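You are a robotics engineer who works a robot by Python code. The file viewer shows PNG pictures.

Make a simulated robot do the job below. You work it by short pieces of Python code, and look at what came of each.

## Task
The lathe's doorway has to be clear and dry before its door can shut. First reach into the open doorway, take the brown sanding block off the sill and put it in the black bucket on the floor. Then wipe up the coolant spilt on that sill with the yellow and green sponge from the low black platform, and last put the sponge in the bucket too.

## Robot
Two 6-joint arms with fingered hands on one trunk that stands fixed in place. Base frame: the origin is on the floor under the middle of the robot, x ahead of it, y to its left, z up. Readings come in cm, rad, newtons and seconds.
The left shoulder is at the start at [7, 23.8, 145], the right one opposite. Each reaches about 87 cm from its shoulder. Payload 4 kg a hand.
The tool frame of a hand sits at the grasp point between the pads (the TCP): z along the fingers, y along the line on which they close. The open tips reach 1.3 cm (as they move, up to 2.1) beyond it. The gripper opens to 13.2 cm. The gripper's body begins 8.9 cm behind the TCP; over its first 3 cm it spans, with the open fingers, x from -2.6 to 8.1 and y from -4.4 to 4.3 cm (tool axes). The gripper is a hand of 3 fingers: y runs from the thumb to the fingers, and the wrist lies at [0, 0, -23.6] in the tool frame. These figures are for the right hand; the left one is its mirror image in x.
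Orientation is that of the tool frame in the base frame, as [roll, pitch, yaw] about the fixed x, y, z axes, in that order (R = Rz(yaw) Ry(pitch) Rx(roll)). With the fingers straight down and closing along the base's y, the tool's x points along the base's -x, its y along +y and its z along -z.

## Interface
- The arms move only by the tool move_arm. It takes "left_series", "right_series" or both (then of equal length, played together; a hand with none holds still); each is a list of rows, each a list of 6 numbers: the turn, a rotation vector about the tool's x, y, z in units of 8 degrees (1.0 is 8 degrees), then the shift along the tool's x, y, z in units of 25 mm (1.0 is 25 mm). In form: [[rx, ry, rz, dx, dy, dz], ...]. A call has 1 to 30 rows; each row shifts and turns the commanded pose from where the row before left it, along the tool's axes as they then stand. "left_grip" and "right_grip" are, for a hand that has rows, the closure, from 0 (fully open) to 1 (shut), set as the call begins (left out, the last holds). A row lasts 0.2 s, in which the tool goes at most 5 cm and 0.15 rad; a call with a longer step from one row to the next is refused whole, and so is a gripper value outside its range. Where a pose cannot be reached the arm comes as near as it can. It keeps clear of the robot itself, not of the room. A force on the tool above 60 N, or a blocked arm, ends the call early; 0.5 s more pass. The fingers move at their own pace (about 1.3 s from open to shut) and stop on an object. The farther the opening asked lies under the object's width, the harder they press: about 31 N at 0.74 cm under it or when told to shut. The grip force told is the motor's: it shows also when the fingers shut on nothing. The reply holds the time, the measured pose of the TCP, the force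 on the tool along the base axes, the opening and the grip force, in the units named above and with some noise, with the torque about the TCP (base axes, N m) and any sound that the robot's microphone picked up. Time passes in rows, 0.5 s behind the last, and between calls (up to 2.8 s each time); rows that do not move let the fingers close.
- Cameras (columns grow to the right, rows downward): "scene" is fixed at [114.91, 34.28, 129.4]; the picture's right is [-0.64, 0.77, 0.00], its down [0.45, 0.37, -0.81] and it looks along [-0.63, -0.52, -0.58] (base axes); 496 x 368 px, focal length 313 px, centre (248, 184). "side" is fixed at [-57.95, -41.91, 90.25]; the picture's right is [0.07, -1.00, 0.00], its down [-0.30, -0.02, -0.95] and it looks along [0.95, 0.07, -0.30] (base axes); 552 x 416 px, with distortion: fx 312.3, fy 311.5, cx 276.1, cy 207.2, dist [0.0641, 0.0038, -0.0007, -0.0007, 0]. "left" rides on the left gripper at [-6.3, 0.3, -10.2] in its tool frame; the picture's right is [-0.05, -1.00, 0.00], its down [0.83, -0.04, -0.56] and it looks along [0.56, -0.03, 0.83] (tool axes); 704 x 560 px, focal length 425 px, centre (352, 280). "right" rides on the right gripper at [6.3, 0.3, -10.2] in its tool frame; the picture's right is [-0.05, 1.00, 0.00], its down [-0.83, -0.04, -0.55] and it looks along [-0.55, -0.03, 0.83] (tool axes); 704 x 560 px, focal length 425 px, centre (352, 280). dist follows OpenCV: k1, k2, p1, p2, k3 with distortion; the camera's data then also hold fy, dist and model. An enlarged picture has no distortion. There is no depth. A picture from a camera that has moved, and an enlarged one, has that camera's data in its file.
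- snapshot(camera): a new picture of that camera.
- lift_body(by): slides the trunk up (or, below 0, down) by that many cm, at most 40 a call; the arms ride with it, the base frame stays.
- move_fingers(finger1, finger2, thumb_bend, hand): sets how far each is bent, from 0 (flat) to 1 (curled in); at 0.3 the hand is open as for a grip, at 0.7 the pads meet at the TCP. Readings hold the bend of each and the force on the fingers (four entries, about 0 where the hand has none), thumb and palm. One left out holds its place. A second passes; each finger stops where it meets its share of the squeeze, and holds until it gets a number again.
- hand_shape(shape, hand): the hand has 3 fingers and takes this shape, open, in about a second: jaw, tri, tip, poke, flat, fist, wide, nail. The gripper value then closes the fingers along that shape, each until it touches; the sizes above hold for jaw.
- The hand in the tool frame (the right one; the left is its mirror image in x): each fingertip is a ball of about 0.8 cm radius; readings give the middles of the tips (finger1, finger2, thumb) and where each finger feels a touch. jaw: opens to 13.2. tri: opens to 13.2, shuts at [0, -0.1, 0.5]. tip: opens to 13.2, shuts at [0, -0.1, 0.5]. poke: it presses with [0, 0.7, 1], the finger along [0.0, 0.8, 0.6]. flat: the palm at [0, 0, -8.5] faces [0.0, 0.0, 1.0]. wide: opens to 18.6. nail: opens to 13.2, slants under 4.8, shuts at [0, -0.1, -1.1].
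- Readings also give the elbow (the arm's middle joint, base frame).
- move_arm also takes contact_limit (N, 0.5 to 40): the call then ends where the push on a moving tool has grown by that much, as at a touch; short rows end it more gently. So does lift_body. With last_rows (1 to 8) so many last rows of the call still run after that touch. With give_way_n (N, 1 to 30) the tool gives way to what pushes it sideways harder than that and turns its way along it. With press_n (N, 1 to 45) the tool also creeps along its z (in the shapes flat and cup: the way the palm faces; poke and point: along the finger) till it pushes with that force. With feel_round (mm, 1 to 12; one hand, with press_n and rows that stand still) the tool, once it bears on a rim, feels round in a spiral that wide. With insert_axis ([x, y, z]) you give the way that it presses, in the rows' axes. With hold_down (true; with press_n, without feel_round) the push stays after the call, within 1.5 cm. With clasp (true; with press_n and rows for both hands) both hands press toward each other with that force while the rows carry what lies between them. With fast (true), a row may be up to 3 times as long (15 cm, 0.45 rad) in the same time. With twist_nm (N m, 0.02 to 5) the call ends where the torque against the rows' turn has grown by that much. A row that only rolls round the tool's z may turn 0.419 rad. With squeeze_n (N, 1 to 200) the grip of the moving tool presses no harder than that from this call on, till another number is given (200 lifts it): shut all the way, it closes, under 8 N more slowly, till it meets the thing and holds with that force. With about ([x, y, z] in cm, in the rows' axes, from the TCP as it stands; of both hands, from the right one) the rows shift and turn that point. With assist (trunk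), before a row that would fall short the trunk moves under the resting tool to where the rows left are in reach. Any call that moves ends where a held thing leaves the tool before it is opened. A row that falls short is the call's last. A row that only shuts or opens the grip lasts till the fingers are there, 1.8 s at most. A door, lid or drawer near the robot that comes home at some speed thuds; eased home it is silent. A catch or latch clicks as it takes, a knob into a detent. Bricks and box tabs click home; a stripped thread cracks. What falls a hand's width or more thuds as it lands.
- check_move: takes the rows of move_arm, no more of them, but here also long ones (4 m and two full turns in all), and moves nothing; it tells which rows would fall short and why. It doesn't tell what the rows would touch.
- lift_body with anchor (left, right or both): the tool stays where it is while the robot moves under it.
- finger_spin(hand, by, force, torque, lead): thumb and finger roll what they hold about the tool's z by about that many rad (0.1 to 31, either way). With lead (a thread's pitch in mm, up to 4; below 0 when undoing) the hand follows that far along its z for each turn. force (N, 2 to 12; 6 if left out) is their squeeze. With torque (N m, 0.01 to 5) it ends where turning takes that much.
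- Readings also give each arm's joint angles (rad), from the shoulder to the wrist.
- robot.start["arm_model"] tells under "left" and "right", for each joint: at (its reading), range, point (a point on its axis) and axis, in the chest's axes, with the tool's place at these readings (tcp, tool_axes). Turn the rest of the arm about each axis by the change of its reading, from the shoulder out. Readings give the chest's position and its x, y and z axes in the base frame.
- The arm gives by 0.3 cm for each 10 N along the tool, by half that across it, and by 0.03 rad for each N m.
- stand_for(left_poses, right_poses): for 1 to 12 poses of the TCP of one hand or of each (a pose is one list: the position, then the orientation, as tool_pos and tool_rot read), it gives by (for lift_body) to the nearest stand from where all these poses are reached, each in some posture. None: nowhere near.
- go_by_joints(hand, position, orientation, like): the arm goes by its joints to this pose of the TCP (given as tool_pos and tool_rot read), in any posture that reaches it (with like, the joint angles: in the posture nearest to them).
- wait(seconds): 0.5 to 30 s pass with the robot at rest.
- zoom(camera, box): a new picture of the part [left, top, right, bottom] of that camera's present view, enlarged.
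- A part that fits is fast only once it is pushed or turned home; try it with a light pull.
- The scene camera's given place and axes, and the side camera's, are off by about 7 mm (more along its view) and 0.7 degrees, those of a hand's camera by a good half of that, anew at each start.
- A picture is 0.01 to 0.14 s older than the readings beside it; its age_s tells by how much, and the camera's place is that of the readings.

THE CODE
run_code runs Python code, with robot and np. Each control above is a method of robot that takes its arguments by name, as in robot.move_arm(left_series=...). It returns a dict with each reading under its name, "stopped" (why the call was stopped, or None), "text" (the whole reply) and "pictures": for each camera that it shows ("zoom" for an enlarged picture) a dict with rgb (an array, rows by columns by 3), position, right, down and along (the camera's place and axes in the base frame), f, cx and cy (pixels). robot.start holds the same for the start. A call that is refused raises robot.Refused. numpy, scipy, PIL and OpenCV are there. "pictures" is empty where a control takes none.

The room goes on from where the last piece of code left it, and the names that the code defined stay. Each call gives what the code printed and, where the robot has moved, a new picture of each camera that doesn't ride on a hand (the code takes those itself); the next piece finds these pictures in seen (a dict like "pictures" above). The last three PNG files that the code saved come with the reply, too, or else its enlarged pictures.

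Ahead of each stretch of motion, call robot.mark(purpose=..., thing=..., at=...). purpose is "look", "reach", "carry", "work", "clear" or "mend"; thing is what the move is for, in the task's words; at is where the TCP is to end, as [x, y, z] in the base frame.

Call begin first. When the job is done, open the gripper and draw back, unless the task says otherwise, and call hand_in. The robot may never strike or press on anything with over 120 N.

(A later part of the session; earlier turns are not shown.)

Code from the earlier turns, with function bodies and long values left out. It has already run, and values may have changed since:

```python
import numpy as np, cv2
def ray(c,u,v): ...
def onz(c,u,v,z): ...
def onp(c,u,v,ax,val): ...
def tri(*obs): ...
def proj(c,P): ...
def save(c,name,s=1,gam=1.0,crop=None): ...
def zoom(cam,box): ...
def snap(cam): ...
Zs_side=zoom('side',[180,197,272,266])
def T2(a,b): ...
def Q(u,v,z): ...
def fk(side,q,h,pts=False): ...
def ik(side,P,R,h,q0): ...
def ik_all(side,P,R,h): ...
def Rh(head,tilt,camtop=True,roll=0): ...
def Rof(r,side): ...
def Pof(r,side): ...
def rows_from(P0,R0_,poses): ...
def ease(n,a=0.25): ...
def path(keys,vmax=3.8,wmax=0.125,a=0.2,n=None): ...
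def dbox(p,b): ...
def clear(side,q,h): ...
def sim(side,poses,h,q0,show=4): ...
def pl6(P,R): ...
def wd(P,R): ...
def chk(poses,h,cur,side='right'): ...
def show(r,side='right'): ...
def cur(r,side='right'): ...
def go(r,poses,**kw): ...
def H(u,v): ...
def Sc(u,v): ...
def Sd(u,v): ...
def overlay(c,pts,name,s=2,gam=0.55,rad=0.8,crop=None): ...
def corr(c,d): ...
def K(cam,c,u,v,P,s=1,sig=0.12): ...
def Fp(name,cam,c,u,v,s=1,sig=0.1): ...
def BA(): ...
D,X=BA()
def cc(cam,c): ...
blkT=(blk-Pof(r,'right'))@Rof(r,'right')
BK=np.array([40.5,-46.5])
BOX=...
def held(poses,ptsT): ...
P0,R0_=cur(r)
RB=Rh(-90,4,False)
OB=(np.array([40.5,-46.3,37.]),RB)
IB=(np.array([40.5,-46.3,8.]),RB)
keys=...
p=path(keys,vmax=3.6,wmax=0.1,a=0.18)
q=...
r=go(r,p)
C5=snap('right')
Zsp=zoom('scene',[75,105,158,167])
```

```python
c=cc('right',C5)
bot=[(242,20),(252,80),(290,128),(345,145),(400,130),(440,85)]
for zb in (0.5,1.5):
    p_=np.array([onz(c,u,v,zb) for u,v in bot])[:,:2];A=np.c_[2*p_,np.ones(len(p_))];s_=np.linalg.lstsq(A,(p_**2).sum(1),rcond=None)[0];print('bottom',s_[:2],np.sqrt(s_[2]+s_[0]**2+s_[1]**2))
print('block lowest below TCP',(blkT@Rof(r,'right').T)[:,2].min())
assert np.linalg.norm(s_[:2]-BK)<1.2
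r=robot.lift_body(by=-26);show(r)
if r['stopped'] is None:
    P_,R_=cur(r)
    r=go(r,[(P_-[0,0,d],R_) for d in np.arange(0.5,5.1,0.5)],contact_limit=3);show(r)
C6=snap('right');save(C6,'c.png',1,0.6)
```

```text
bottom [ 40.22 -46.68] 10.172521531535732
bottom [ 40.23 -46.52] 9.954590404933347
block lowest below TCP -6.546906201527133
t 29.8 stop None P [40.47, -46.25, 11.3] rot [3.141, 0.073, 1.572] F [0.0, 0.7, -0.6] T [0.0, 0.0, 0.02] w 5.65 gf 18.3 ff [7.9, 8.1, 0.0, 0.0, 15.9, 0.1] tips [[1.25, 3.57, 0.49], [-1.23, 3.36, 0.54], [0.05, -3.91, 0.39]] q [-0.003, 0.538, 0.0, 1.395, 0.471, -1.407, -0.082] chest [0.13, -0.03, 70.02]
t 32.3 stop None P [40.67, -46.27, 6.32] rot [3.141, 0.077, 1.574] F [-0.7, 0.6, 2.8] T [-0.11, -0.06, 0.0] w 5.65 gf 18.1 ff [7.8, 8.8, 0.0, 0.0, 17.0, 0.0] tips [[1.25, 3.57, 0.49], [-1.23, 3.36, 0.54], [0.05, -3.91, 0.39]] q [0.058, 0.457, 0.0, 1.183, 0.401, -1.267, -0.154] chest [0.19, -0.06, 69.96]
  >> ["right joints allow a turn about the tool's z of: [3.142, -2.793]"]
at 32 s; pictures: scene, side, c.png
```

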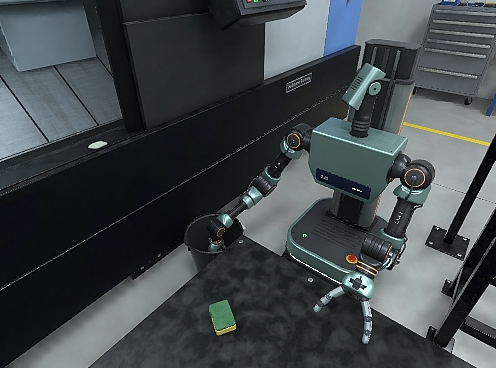

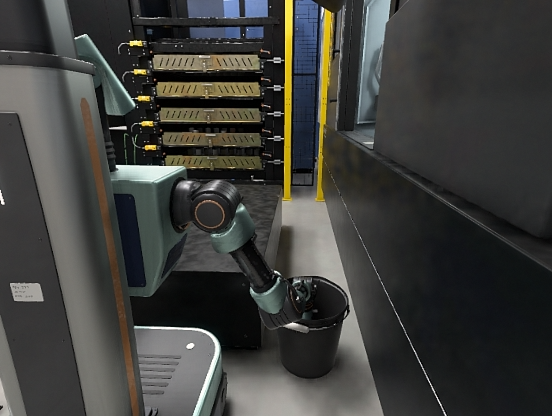

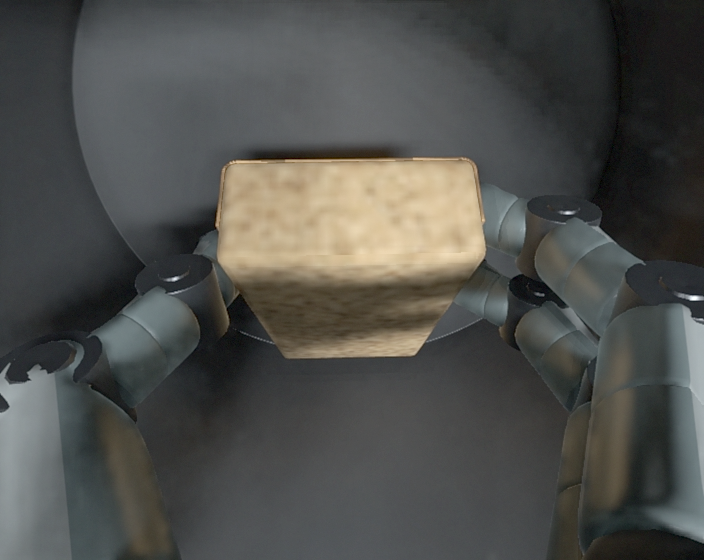

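```python
BOX['platform']=([40,-28.9,0],[200,100,35.0])
spc=np.mean([X['sp%d'%i] for i in range(4)],0);ax=(X['sp1']-X['sp0']+X['sp2']-X['sp3']);hd=np.degrees(np.arctan2(ax[1],ax[0]));print(spc,hd)
hv=np.array([np.cos(np.radians(hd)),np.sin(np.radians(hd)),0])
RS=Rh(hd,46,True)
GS=(np.r_[(spc-1.05*hv)[:2],37.4],RS);PS=(GS[0]-3*hv+[0,0,6.5],RS)
P0,R0_=cur(r)
keys=[(P0,R0_),(P0+[0.3,-0.3,12],Rh(90,-1)),(np.array([42,-46.3,30.]),Rh(88,4)),(np.array([50,-41,41.]),Rh(75,20)),(np.array([64,-25,46.]),Rh(63,40)),PS]
p=path(keys,vmax=3.8,wmax=0.11,a=0.18)
q=sim('right',p,70,r['right_joint angles'],6)
tipT=np.array([[1.2,5.5,1.3],[-1.2,5.5,1.3],[0,-5.5,1.3]]);print(held(p,tipT))
q=sim('right',[GS],70,q,6)
print(robot.check_move(right_series=rows_from(P0,R0_,p+[GS]))['text'])
q=np.array(r['right_joint angles'])
for a_,b_ in p:
    q,e=ik('right',a_,b_,70,q);print(a_,q,round(e,2))
```

```text
[75.15 -8.47 38.07] 59.48319122835408
24 rows err 0.0 q [ 0.89  0.06  0.    1.03  0.72 -1.49  0.6 ] maxstep 0.13 [('cam-bucket', 2.0), ('fore-bucket', 3.6), ('upper-lathe', 5.1), ('hand-bucket', 6.1), ('fore-lathe', 6.1), ('cam-platform', 7.7)]
{'platform': array([16.3, 16.4, 16.4, 16.5, 16.5, 16.5, 16.4, 16.3, 16. , 14.6, 12.8, 11.4, 10.1,  9.1,  8.6,  9.1,  9.2,  9.2,  9.1,  8.9,  8.4,  7.8,  7.4,  7.1])}
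1 rows err 0.0 q [ 0.92  0.01  0.    0.78  0.71 -1.29  0.47] maxstep 0.25 [('hand-platform', 4.5), ('cam-platform', 12.0), ('upper-platform', 12.2), ('fore-platform', 12.5), ('upper-bucket', 22.7), ('fore-bucket', 23.5)]
every row is in reach
right fingertips at the last pose, as now bent (base frame): [[78.4, -10.6, 38.0], [77.4, -12.0, 36.3], [71.5, -7.6, 37.2]]
[ 40.67 -46.32   7.29] [ 0.05  0.47  0.    1.22  0.42 -1.3  -0.15] 0.0
[ 40.69 -46.39   9.1 ] [ 0.03  0.5   0.    1.29  0.45 -1.35 -0.13] 0.0
[ 40.75 -46.48  11.76] [ 0.01  0.55  0.    1.38  0.51 -1.41 -0.1 ] 0.0
[ 40.85 -46.55  15.26] [-0.01  0.62  0.    1.48  0.59 -1.49 -0.05] 0.0
[ 40.99 -46.57  18.9 ] [-0.02  0.7   0.    1.57  0.69 -1.55  0.  ] 0.0
[ 41.2  -46.53  22.66] [-0.02  0.79  0.    1.65  0.8  -1.6   0.07] 0.0
[ 41.52 -46.44  26.39] [-0.01  0.88  0.    1.71  0.92 -1.64  0.13] 0.0
[ 41.97 -46.31  29.81] [ 0.02  0.95  0.    1.74  1.03 -1.67  0.18] 0.0
[ 43.05 -45.77  33.04] [ 0.07  1.01  0.    1.74  1.16 -1.69  0.25] 0.0
[ 45.06 -44.53  36.23] [ 0.18  0.98  0.    1.71  1.21 -1.76  0.31] 0.0
[ 47.49 -42.88  38.98] [ 0.31  0.91  0.    1.66  1.21 -1.84  0.36] 0.0
[ 49.86 -41.11  40.91] [ 0.41  0.84  0.    1.61  1.2  -1.89  0.42] 0.0
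[ 52.08 -39.14  42.21] [ 0.49  0.77  0.    1.58  1.18 -1.9   0.46] 0.0
[ 54.42 -36.72  43.41] [ 0.55  0.69  0.    1.54  1.15 -1.91  0.51] 0.0
[ 56.83 -33.98  44.44] [ 0.61  0.61  0.    1.51  1.11 -1.9   0.55] 0.0
[ 59.24 -31.05  45.25] [ 0.66  0.53  0.    1.48  1.06 -1.87  0.59] 0.0
[ 61.62 -28.06  45.79] [ 0.7   0.45  0.    1.44  1.02 -1.83  0.62] 0.0
[ 63.88 -25.15  46.  ] [ 0.72  0.38  0.    1.4   0.98 -1.77  0.65] 0.0
[ 66.04 -22.3   45.92] [ 0.76  0.3   0.    1.34  0.91 -1.73  0.65] 0.0
[ 68.15 -19.38  45.63] [ 0.8   0.22  0.    1.27  0.85 -1.68  0.64] 0.0
[ 70.12 -16.51  45.13] [ 0.83  0.15  0.    1.19  0.79 -1.62  0.63] 0.0
[ 71.59 -14.3   44.61] [ 0.86  0.1   0.    1.12  0.75 -1.56  0.61] 0.0
[ 72.57 -12.78  44.16] [ 0.88  0.07  0.    1.06  0.73 -1.51  0.61] 0.0
[ 73.09 -11.96  43.9 ] [ 0.89  0.06  0.    1.03  0.72 -1.49  0.6 ] 0.0
at 32 s; pictures: scene, side
```

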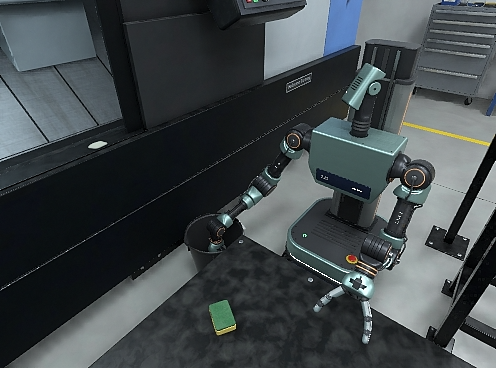

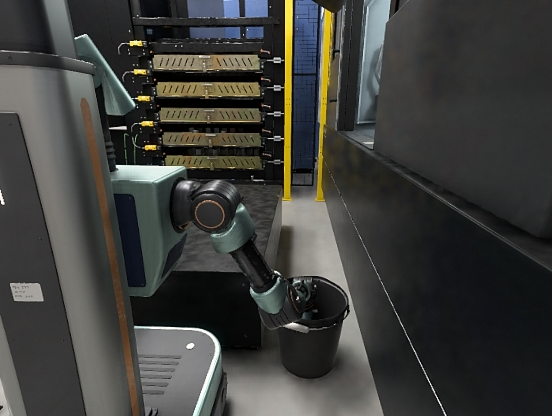

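```python
robot.mark(purpose='clear',thing='brown sanding block',at=[43,-45.3,30])
r=robot.move_arm(right_series=[[0]*6],right_grip=0.3);show(r)
C7=snap('right');save(C7,'a.png',1,0.6)
assert r['right_gripper_width']>8.5 and max(r['right_finger forces'])<1
P0,R0_=cur(r)
keys=[(P0,R0_),(P0+[0.3,-0.2,12],Rh(90,-1.5)),(np.array([43,-45.3,30.]),Rh(86,3)),(np.array([51,-39.5,41.]),Rh(73,20)),(np.array([64,-24.5,46.]),Rh(63,40)),PS]
p=path(keys,vmax=3.8,wmax=0.11,a=0.18)
q=sim('right',p,70,r['right_joint angles'],6)
robot.mark(purpose='reach',thing='yellow and green sponge',at=[float(x) for x in GS[0]])
r=go(r,p);show(r)
C8=snap('right');save(C8,'c.png',1.5,0.7)
Z8=zoom('side',[180,190,272,259]);save(Z8,'b.png',2,0.7)
```

```text
t 34.7 stop None P [40.48, -46.2, 6.25] rot [3.141, 0.07, 1.572] F [0.3, -0.2, 0.4] T [0.03, -0.04, -0.01] w 8.91 gf 0.1 ff [0.0, 0.1, 0.0, 0.0, 0.1, 0.0] tips [[1.24, 5.41, 0.54], [-1.22, 5.46, 0.47], [0.07, -5.54, 0.42]] q [0.061, 0.459, 0.0, 1.175, 0.405, -1.264, -0.159] chest [0.2, -0.08, 69.96]
  >> ["right joints allow a turn about the tool's z of: [3.142, -2.793]"]
23 rows err 0.0 q [ 0.89  0.06  0.    1.03  0.72 -1.49  0.6 ] maxstep 0.11 [('cam-bucket', 2.0), ('fore-bucket', 3.6), ('hand-bucket', 6.1), ('upper-lathe', 6.9), ('cam-platform', 7.7), ('fore-lathe', 7.9)]
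t 39.9 stop None P [73.39, -12.11, 43.93] rot [-3.136, -0.802, 1.033] F [-0.1, 0.2, -0.4] T [0.0, -0.04, -0.02] w 8.91 gf 0.0 ff [0.1, 0.1, 0.0, 0.0, 0.0, 0.1] tips [[1.24, 5.41, 0.54], [-1.22, 5.46, 0.47], [0.07, -5.54, 0.42]] q [0.901, 0.059, 0.0, 1.016, 0.726, -1.484, 0.595] chest [0.11, 0.03, 69.84]
  >> ["right joints allow a turn about the tool's z of: [2.269, -3.491]"]
at 40 s; pictures: scene, side, a.png, c.png, b.png
```

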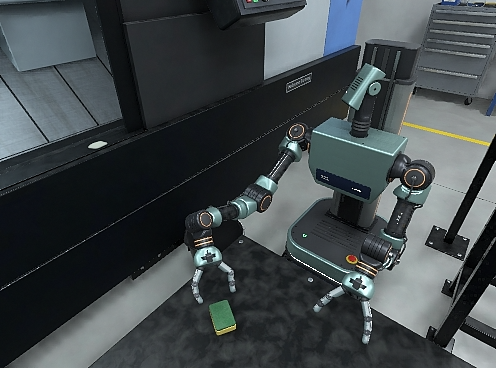

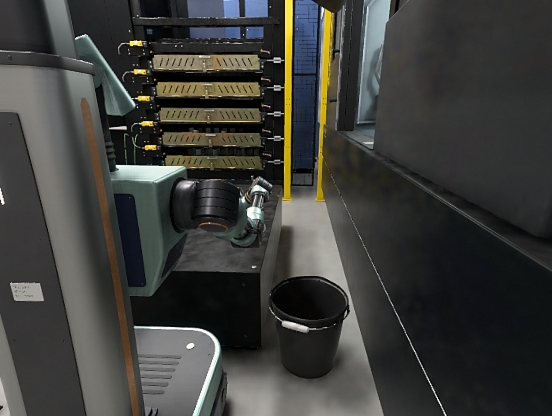

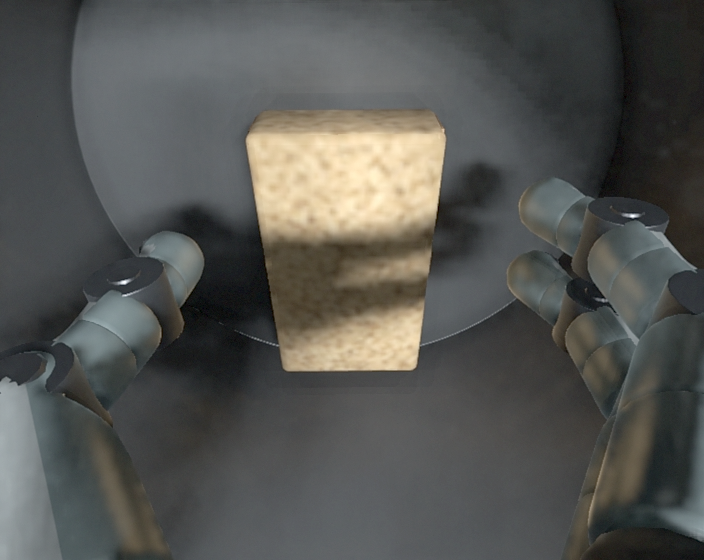

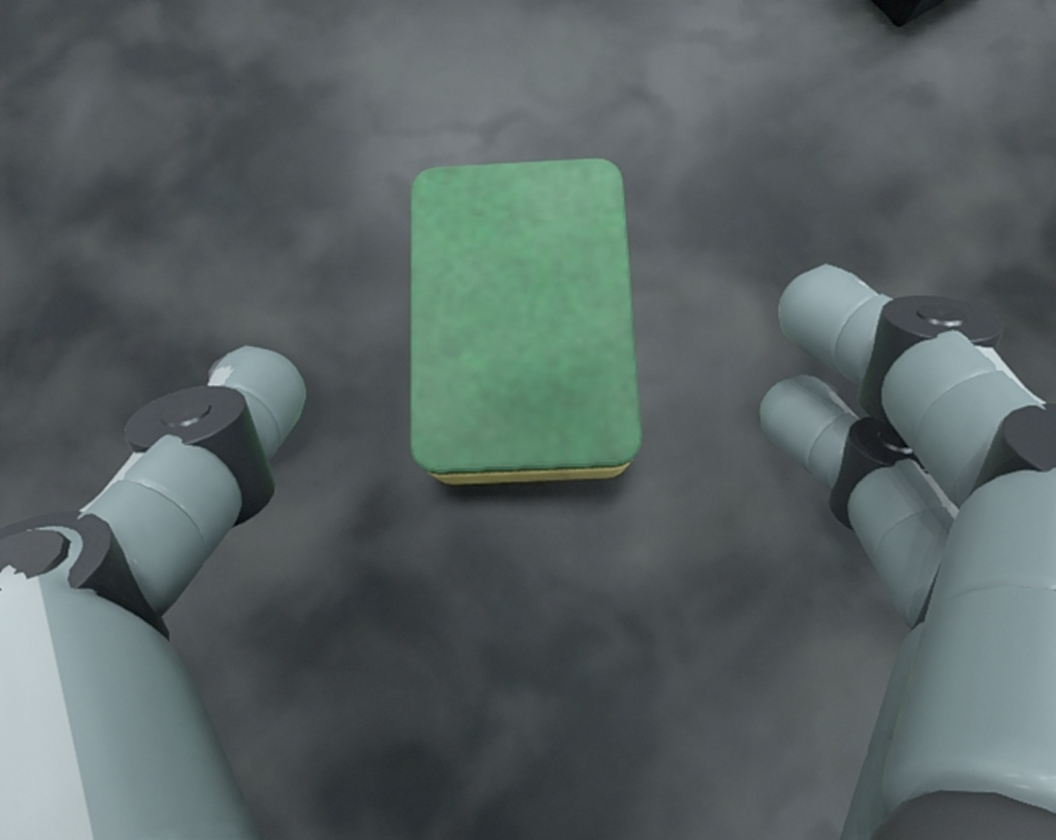

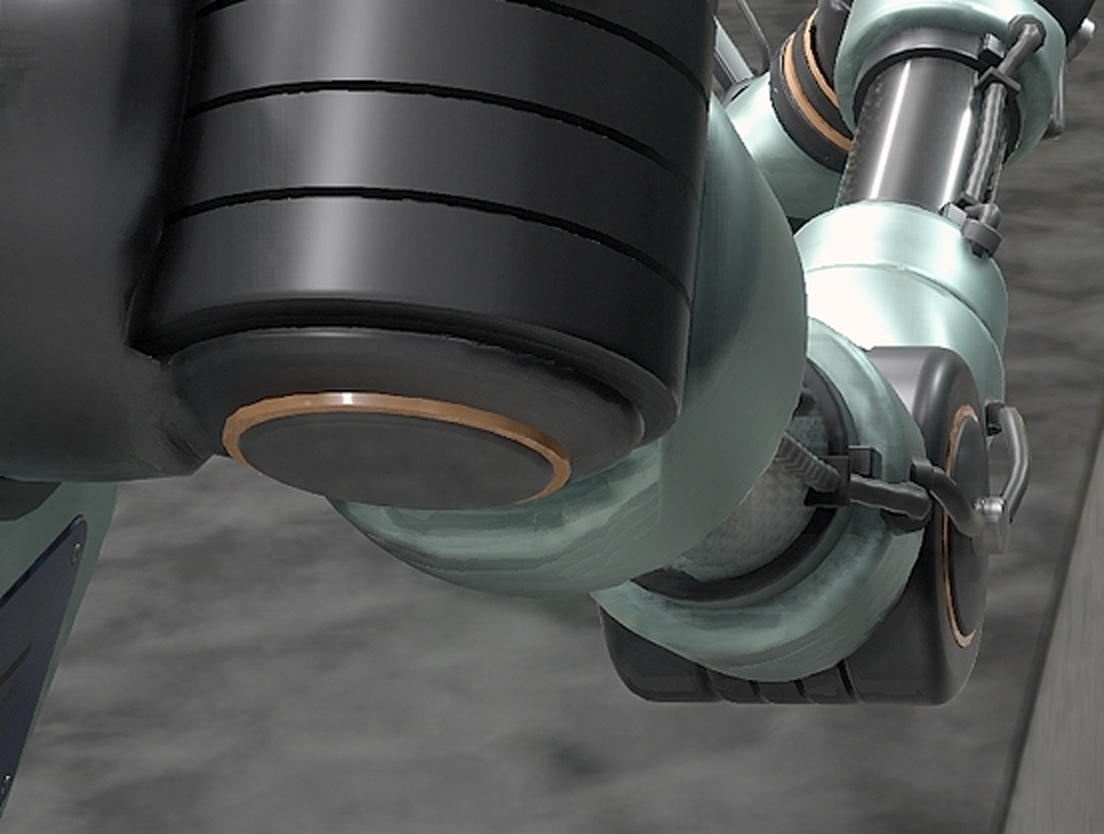

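```python
for n,uv in (('sp0',(411,472)),('sp1',(412,168)),('sp2',(622,157)),('sp3',(643,463))): Fp(n,'right',C8,*uv,1.5,0.06)
D,X=BA()
for n in X: print(n,X[n])
Z8s=zoom('scene',[172,275,255,337]);P_,R_=cur(r);tw=[P_+R_@np.array(t) for t in r['right_fingertips']]
overlay(cc('scene',Z8s),tw+[X['sp%d'%i]-[0,0,3] for i in (1,2)],'a.png',gam=0.7)
for w in tw: print(w,proj(cc('scene',Z8s),w)*2)
# sponge thickness from the side picture taken at the start
c=cc('side',Zs_side)
for (u,vt,vb,n) in ((575,423,497,'sp0'),(405,375,452,'sp1'),(686,373,450,'sp3')):
    xx=X[n][0]+(0.25 if n=='sp0' else 0);print(n,onp(c,u/2,vt/2,0,xx)[2],onp(c,u/2,vb/2,0,xx)[2])
```

```text
rms 0.44 max 3.08
[[ 0.44 -0.25 -0.93  0.56  0.44  0.58]
 [ 0.3  -0.33 -0.95 -0.01 -0.17  0.05]
 [-0.25  0.3  -0.14 -0.05  0.25 -0.15]
 [-0.15  0.11  0.19 -0.28 -0.29 -0.04]]
sp0 [ 69.79 -10.95  37.98]
sp1 [74.6  -2.81 37.99]
sp2 [80.16 -6.11 38.04]
sp3 [ 75.34 -14.23  37.93]
Ctop [ 61.03 -64.04  80.47]
Dtop [ 67.14 -63.95  80.42]
Cbot [ 60.92 -64.2   77.63]
Dbot [ 67.25 -64.    77.71]
B [ 61.07 -74.96  80.44]
A [ 67.26 -74.65  80.5 ]
platec [ 51.96 -66.19  77.6 ]
bolt1 [ 44.23 -26.36  34.96]
bolt2 [43.11  6.06 35.01]
[ 78.69 -13.79  44.42] [340.76 309.7 ]
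[ 77.83 -15.32  42.71] [329.65 294.99]
[68.8  -8.99 43.71] [727.02 174.01]
sp0 37.95658795108521 34.96574794453257
sp1 37.88834519920723 34.67897569372889
sp3 37.98156515206506 34.777195121221936
at 40 s; pictures: a.png
```

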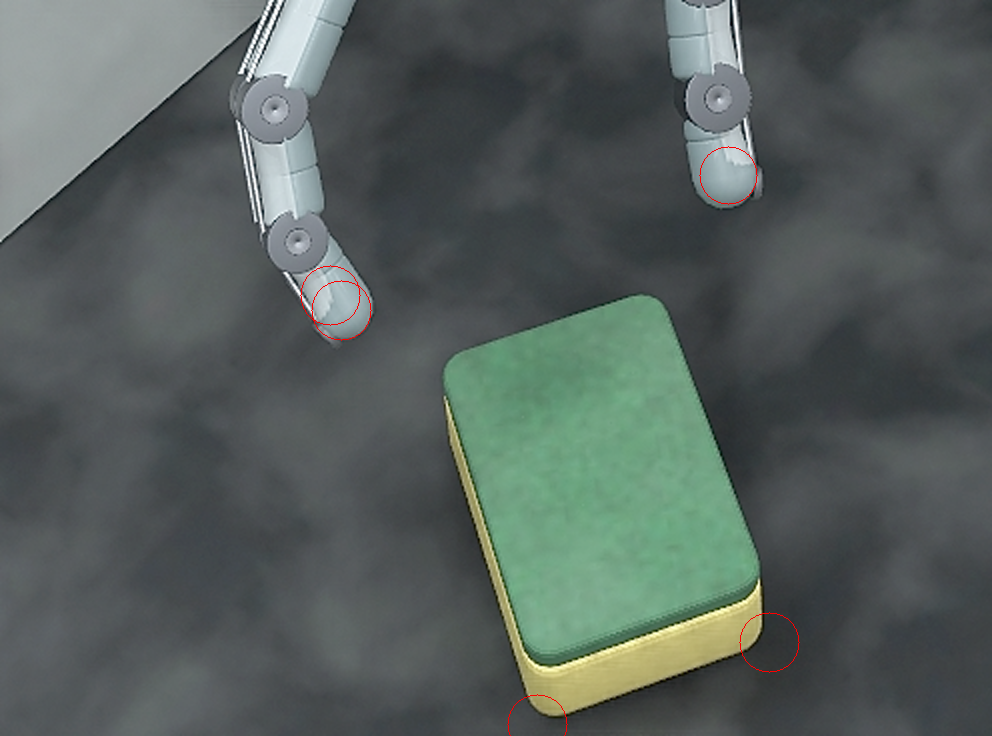

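```python
spc=np.mean([X['sp%d'%i] for i in range(4)],0);ax=(X['sp1']-X['sp0']+X['sp2']-X['sp3']);hd=np.degrees(np.arctan2(ax[1],ax[0]));print(spc,hd)
hv=np.array([np.cos(np.radians(hd)),np.sin(np.radians(hd)),0]);RS=Rh(hd,46,True)
GS=(np.r_[(spc-0.95*hv+0.1*RS[:,1])[:2],37.25],RS)
p=path([cur(r),GS],vmax=1.5,wmax=0.05)
robot.mark(purpose='reach',thing='yellow and green sponge',at=[float(x) for x in GS[0]])
r=go(r,p,contact_limit=4);show(r)
P_,R_=cur(r);tw=[P_+R_@np.array(t) for t in r['right_fingertips']];print(GS[0],tw)
C9=snap('right');save(C9,'c.png',1,0.7)
overlay(cc('scene',zoom('scene',[180,285,263,347])),tw,'a.png',gam=0.7)
```

```text
[74.97 -8.52 37.99] 59.354244803008775
t 43.2 stop None P [74.72, -9.39, 37.1] rot [3.137, -0.799, 1.035] F [0.6, -0.3, 0.4] T [0.02, 0.03, 0.0] w 8.91 gf 0.1 ff [0.1, 0.0, 0.0, 0.0, 0.0, 0.0] tips [[1.24, 5.41, 0.54], [-1.22, 5.46, 0.47], [0.07, -5.54, 0.42]] q [0.908, 0.003, 0.0, 0.792, 0.696, -1.288, 0.48] chest [0.11, 0.04, 69.84]
  >> ["right joints allow a turn about the tool's z of: [2.443, -3.491]"]
[74.57 -9.39 37.25] [array([ 80.  , -11.09,  37.63]), array([ 79.15, -12.64,  35.92]), array([70.15, -6.25, 36.84])]
at 43 s; pictures: scene, side, c.png, a.png
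```

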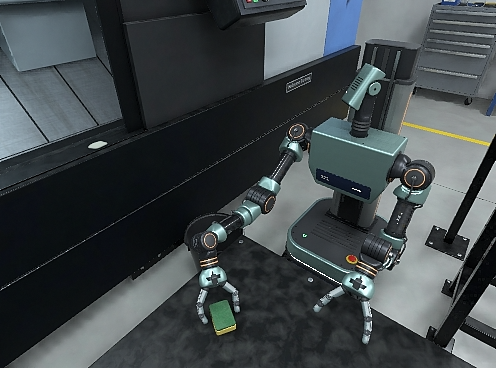

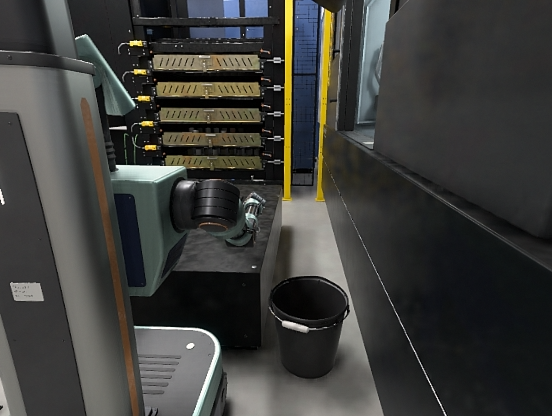

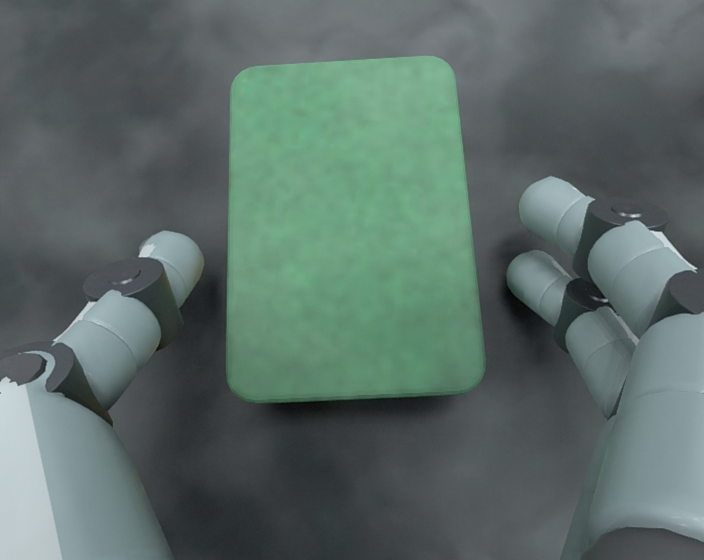

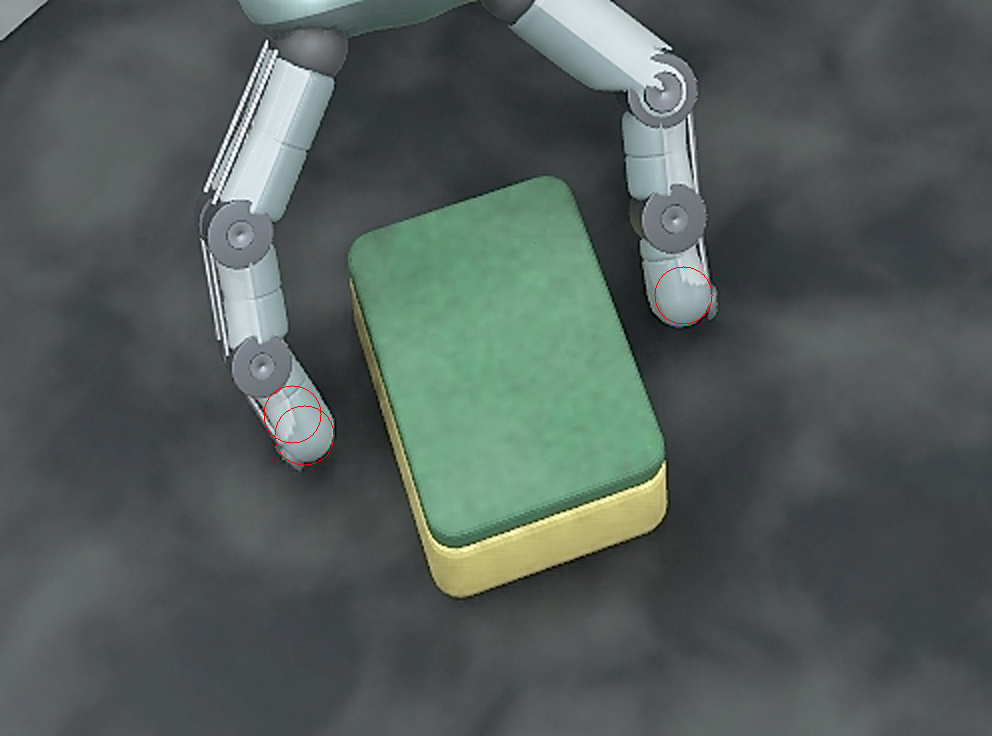

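```python
P_,R_=cur(r)
r=go(r,[(P_+[-0.08,0.05,0.15],R_)]*5,right_grip=1.0,squeeze_n=20);show(r)
P_,R_=cur(r);tw=[P_+R_@np.array(t) for t in r['right_fingertips']];print(tw)
C10=snap('right');save(C10,'c.png',1.5,0.7)
overlay(cc('scene',zoom('scene',[180,285,263,347])),tw,'a.png',gam=0.7)
```

```text
t 44.7 stop None P [74.56, -9.4, 37.2] rot [3.137, -0.799, 1.035] F [0.1, 0.0, -0.1] T [-0.02, -0.02, -0.02] w 6.26 gf 0.0 ff [0.0, 0.1, 0.0, 0.0, 0.1, 0.1] tips [[1.24, 3.69, 0.51], [-1.2, 3.74, 0.47], [-0.03, -4.21, 0.38]] q [0.899, 0.003, 0.0, 0.813, 0.693, -1.295, 0.487] chest [0.11, 0.04, 69.84]
  >> ["right joints allow a turn about the tool's z of: [2.443, -3.491]"]
[array([ 78.36, -10.24,  37.74]), array([ 77.52, -11.75,  36.02]), array([71.08, -7.02, 36.9 ])]
at 45 s; pictures: scene, side, c.png, a.png
```

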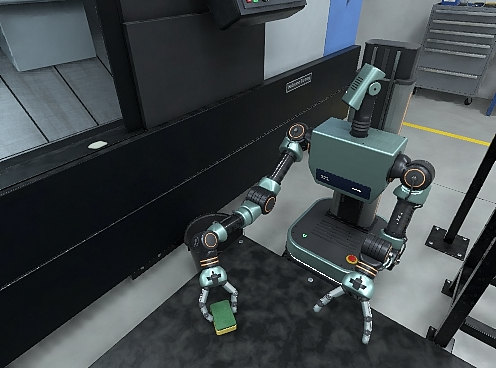

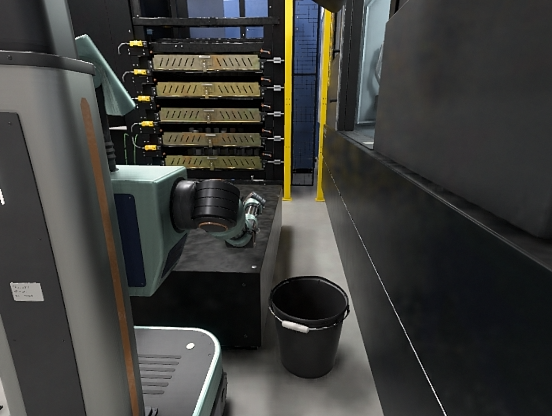

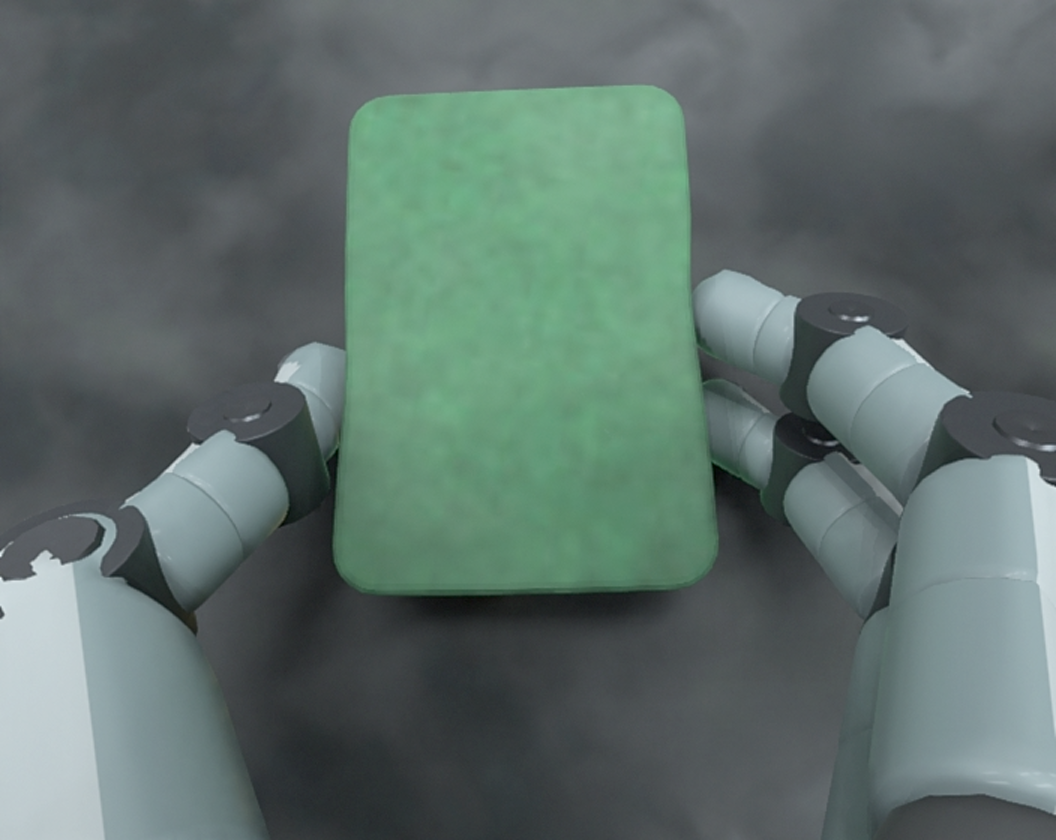

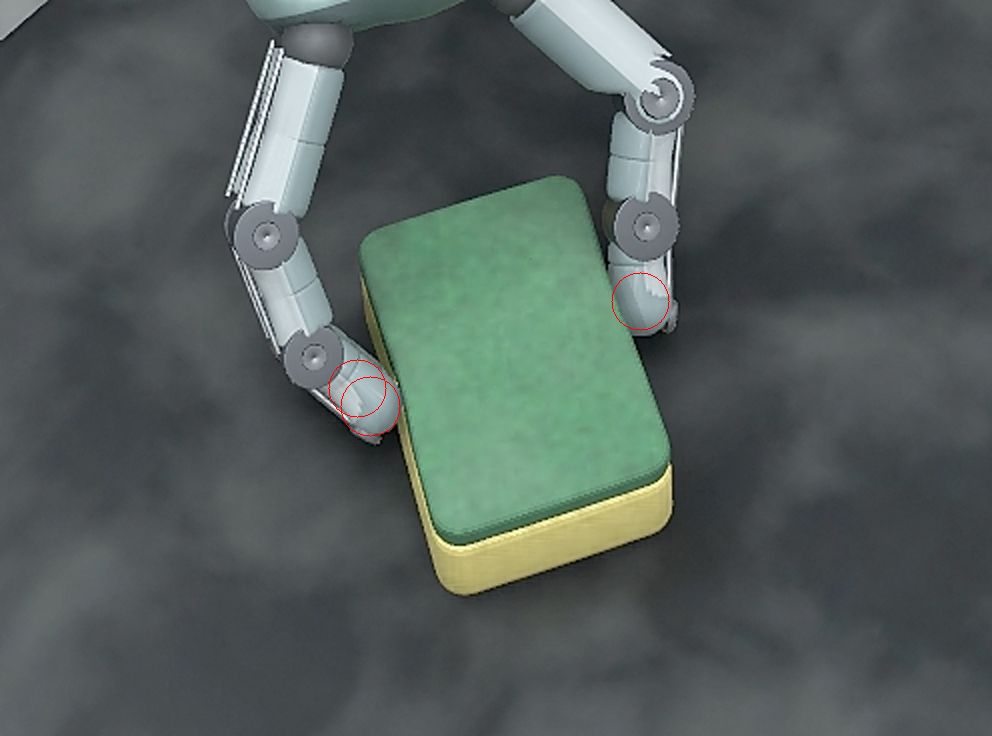

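```python
r=robot.wait(seconds=0.5);show(r)
P_,R_=cur(r);tw=[P_+R_@np.array(t) for t in r['right_fingertips']];print(tw)
C10=snap('right');save(C10,'c.png',1.5,0.7)
overlay(cc('scene',zoom('scene',[180,285,263,347])),tw,'a.png',gam=0.7)
```

```text
t 45.3 stop None P [74.57, -9.4, 37.23] rot [3.137, -0.799, 1.035] F [1.2, 0.3, 0.7] T [-0.03, 0.01, 0.0] w 5.23 gf 0.2 ff [0.1, 0.1, 0.1, 0.1, 0.0, 0.0] tips [[1.22, 3.25, 0.58], [-1.22, 3.16, 0.67], [-0.04, -3.82, 0.36]] q [0.899, 0.003, 0.0, 0.813, 0.693, -1.295, 0.489] chest [0.11, 0.04, 69.84]
[array([78.01, -9.98, 37.71]), array([ 77.1 , -11.34,  35.9 ]), array([71.41, -7.24, 36.94])]
at 45 s; pictures: scene, side, c.png, a.png
```

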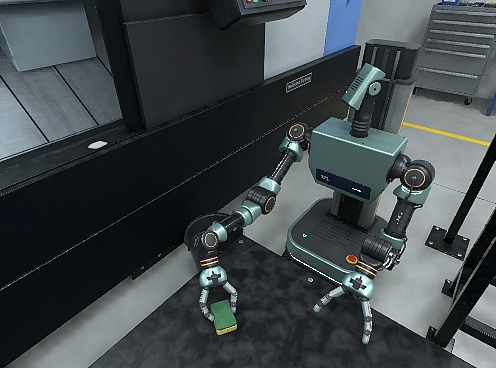

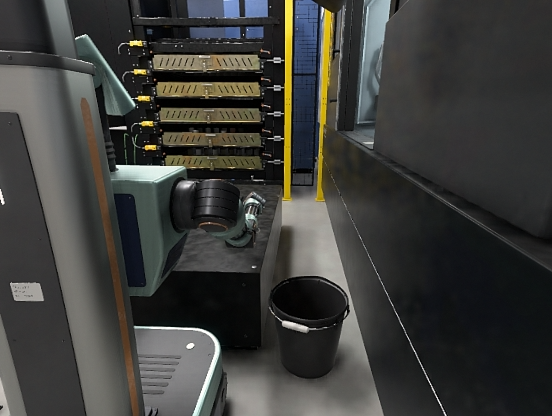

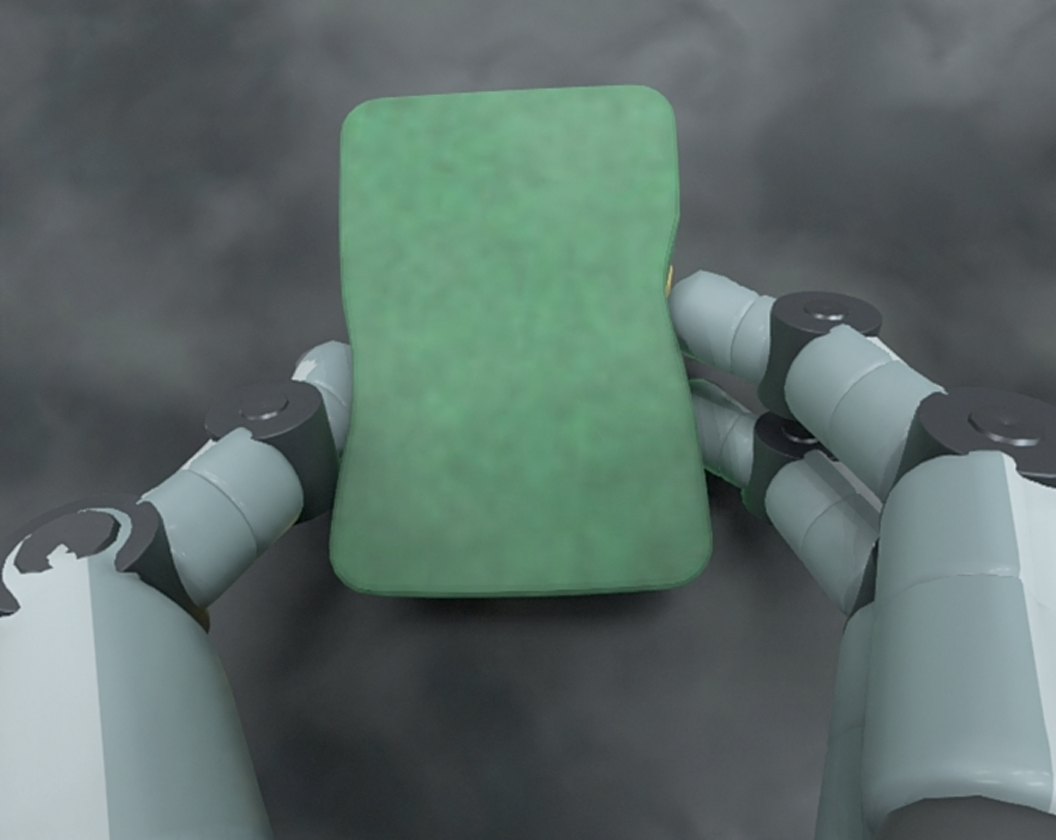

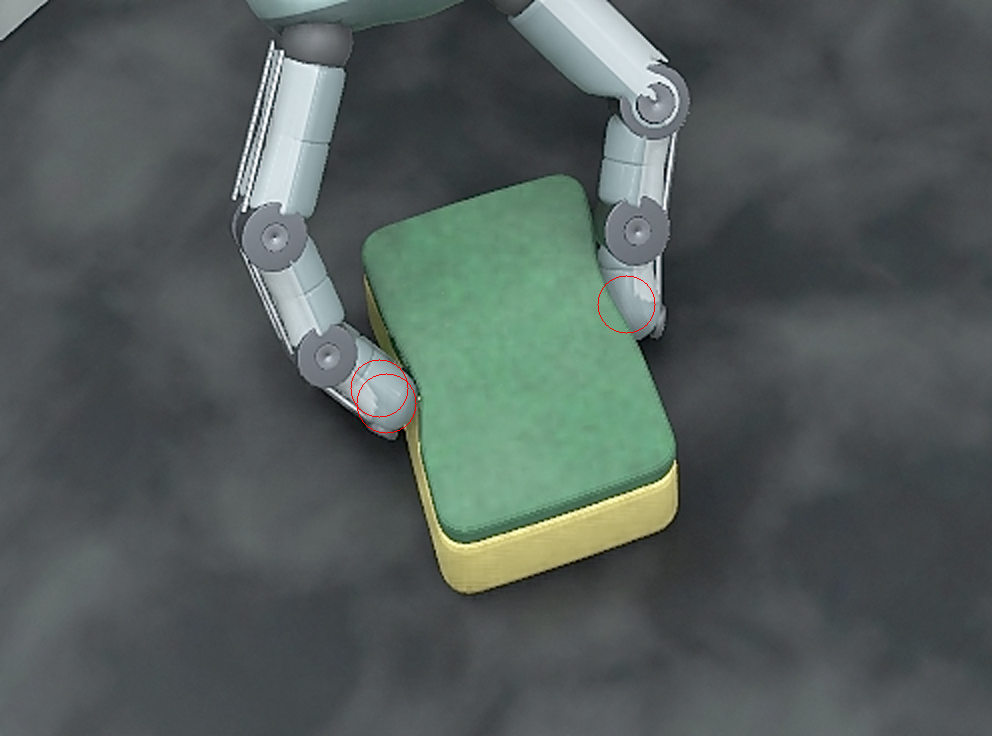

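```python
r=robot.wait(seconds=0.8);show(r);print(r['right_bend'])
P_,R_=cur(r);tw=[P_+R_@np.array(t) for t in r['right_fingertips']];print(tw)
C10=snap('right');save(C10,'c.png',1.5,0.7)
overlay(cc('scene',zoom('scene',[180,285,263,347])),tw,'a.png',gam=0.7)
```

```text
t 46.1 stop None P [74.56, -9.4, 37.22] rot [3.137, -0.799, 1.035] F [1.0, -0.8, -0.5] T [0.01, -0.03, 0.0] w 4.93 gf 0.2 ff [0.0, 0.3, 0.0, 0.1, 0.0, 0.0] tips [[1.19, 2.52, 0.62], [-1.2, 2.69, 0.52], [0.03, -4.25, 0.43]] q [0.899, 0.003, 0.0, 0.813, 0.693, -1.297, 0.489] chest [0.11, 0.04, 69.84]
[0.6, 0.59, 0.5]
[array([77.38, -9.6 , 37.65]), array([ 76.63, -11.18,  36.01]), array([71.08, -6.94, 36.93])]
at 46 s; pictures: scene, side, c.png, a.png
```

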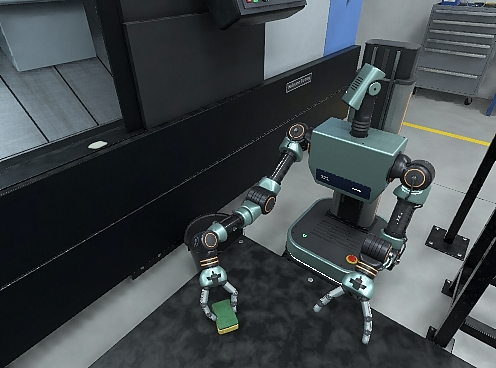

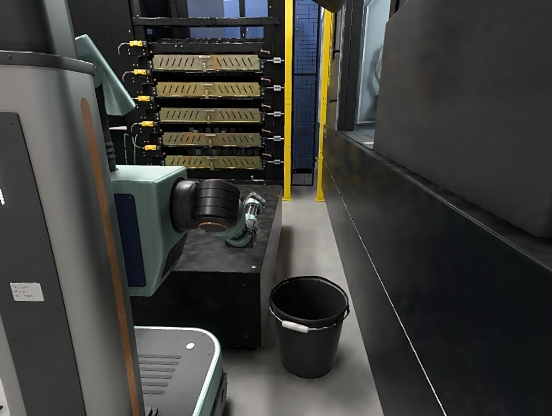

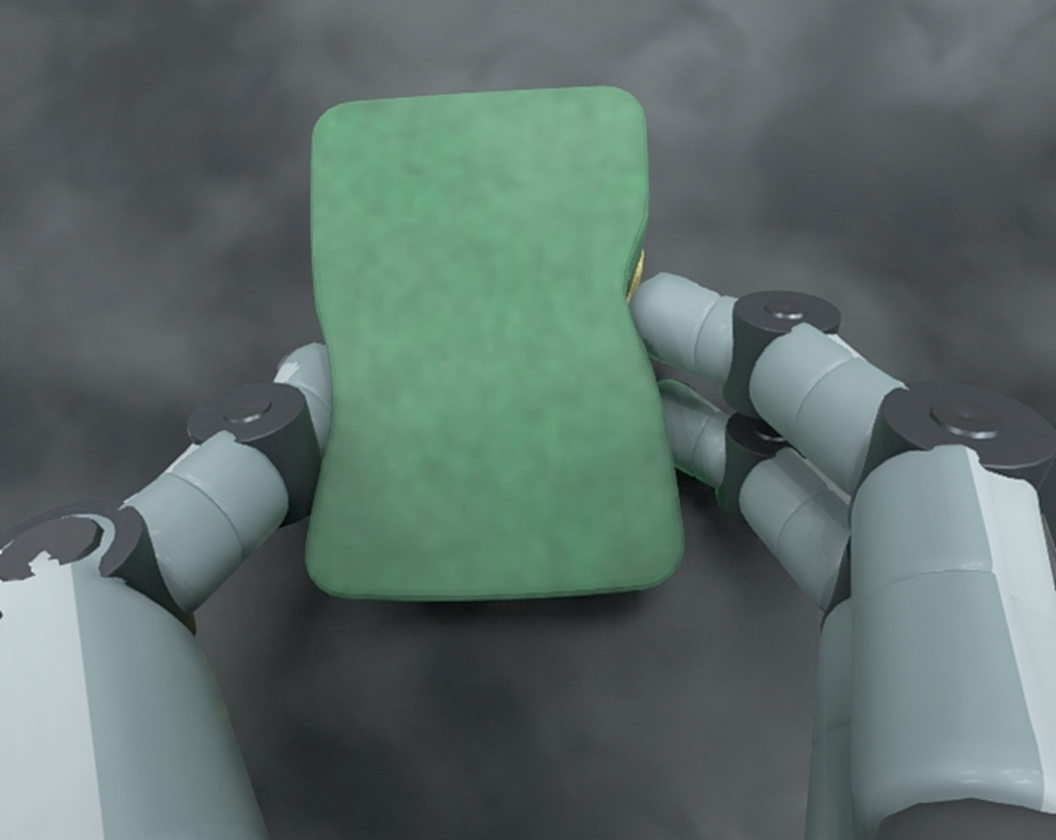

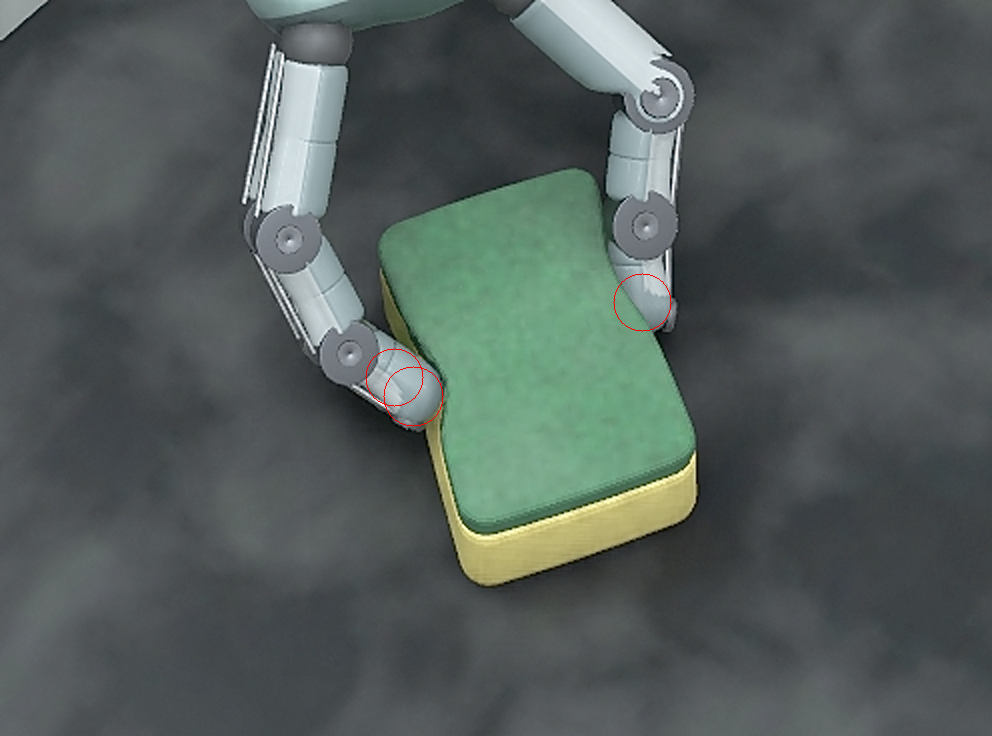

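```python
print(r['text'])
r=robot.move_arm(right_series=[[0]*6],right_grip=1.0);show(r);print(r['right_bend'])
print([l for l in r['text'].split('\n') if 'touch' in l])
P_,R_=cur(r);tw=[P_+R_@np.array(t) for t in r['right_fingertips']];print(tw)
C10=snap('right');save(C10,'c.png',1.5,0.7)
overlay(cc('scene',zoom('scene',[180,285,263,347])),tw,'a.png',gam=0.7)
```

```text
clock: 46.1
left_tool_pos: [59.73, 23.85, 46.87]
left_tool_rot: [3.138, 0.875, 3.139]
left_contact_force: [-0.8, 1.1, -0.1]
left_mean force: [-0.21, 0.31, -0.16]
left_wrist_torque: [-0.02, -0.01, 0.01]
left_gripper_width: 13.19
left_finger_force: 0.0
left_shape: jaw
left_bend: [0.3, 0.3, 0.3]
left_finger forces: [0.1, 0.0, 0.0, 0.0, 0.0, 0.0]
left_fingertips: [[-1.15, 7.33, 0.51], [1.2, 7.38, 0.55], [0.0, -7.48, 0.36]]
left_joint angles: [0.279, -0.002, 0.0, 2.157, -0.003, -1.559, 1.567]
left_elbow: [18.87, 23.68, 40.14]
right_tool_pos: [74.56, -9.4, 37.22]
right_tool_rot: [3.137, -0.799, 1.035]
right_contact_force: [1.0, -0.8, -0.5]
right_mean force: [0.2, -0.02, 0.35]
right_wrist_torque: [0.01, -0.03, 0.0]
right_gripper_width: 4.93
right_finger_force: 0.2
right_shape: jaw
right_bend: [0.6, 0.59, 0.5]
right_finger forces: [0.0, 0.3, 0.0, 0.1, 0.0, 0.0]
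right_fingertips: [[1.19, 2.52, 0.62], [-1.2, 2.69, 0.52], [0.03, -4.25, 0.43]]
right_joint angles: [0.899, 0.003, 0.0, 0.813, 0.693, -1.297, 0.489]
right_elbow: [33.62, -24.0, 52.51]
trunk travel left (down, up): [-14.5, 79.5]
chest position: [0.11, 0.04, 69.84]
chest axes: [[1.0, 0.0, -0.003], [0.0, 1.0, 0.0], [0.003, 0.0, 1.0]]
t 46.8 stop None P [74.56, -9.4, 37.22] rot [3.137, -0.799, 1.035] F [-0.2, -0.3, 0.3] T [0.04, -0.01, 0.01] w 4.8 gf 0.0 ff [0.1, 0.0, 0.1, 0.1, 0.0, 0.0] tips [[1.19, 1.94, 0.55], [-1.15, 2.13, 0.58], [0.06, -4.76, 0.38]] q [0.899, 0.003, 0.0, 0.813, 0.693, -1.297, 0.489] chest [0.11, 0.04, 69.84]
  >> ["right joints allow a turn about the tool's z of: [2.443, -3.491]"]
[0.63, 0.62, 0.48]
[]
[array([76.85, -9.34, 37.7 ]), array([ 76.19, -10.83,  36.  ]), array([70.64, -6.69, 36.98])]
at 47 s; pictures: scene, side, c.png, a.png
```

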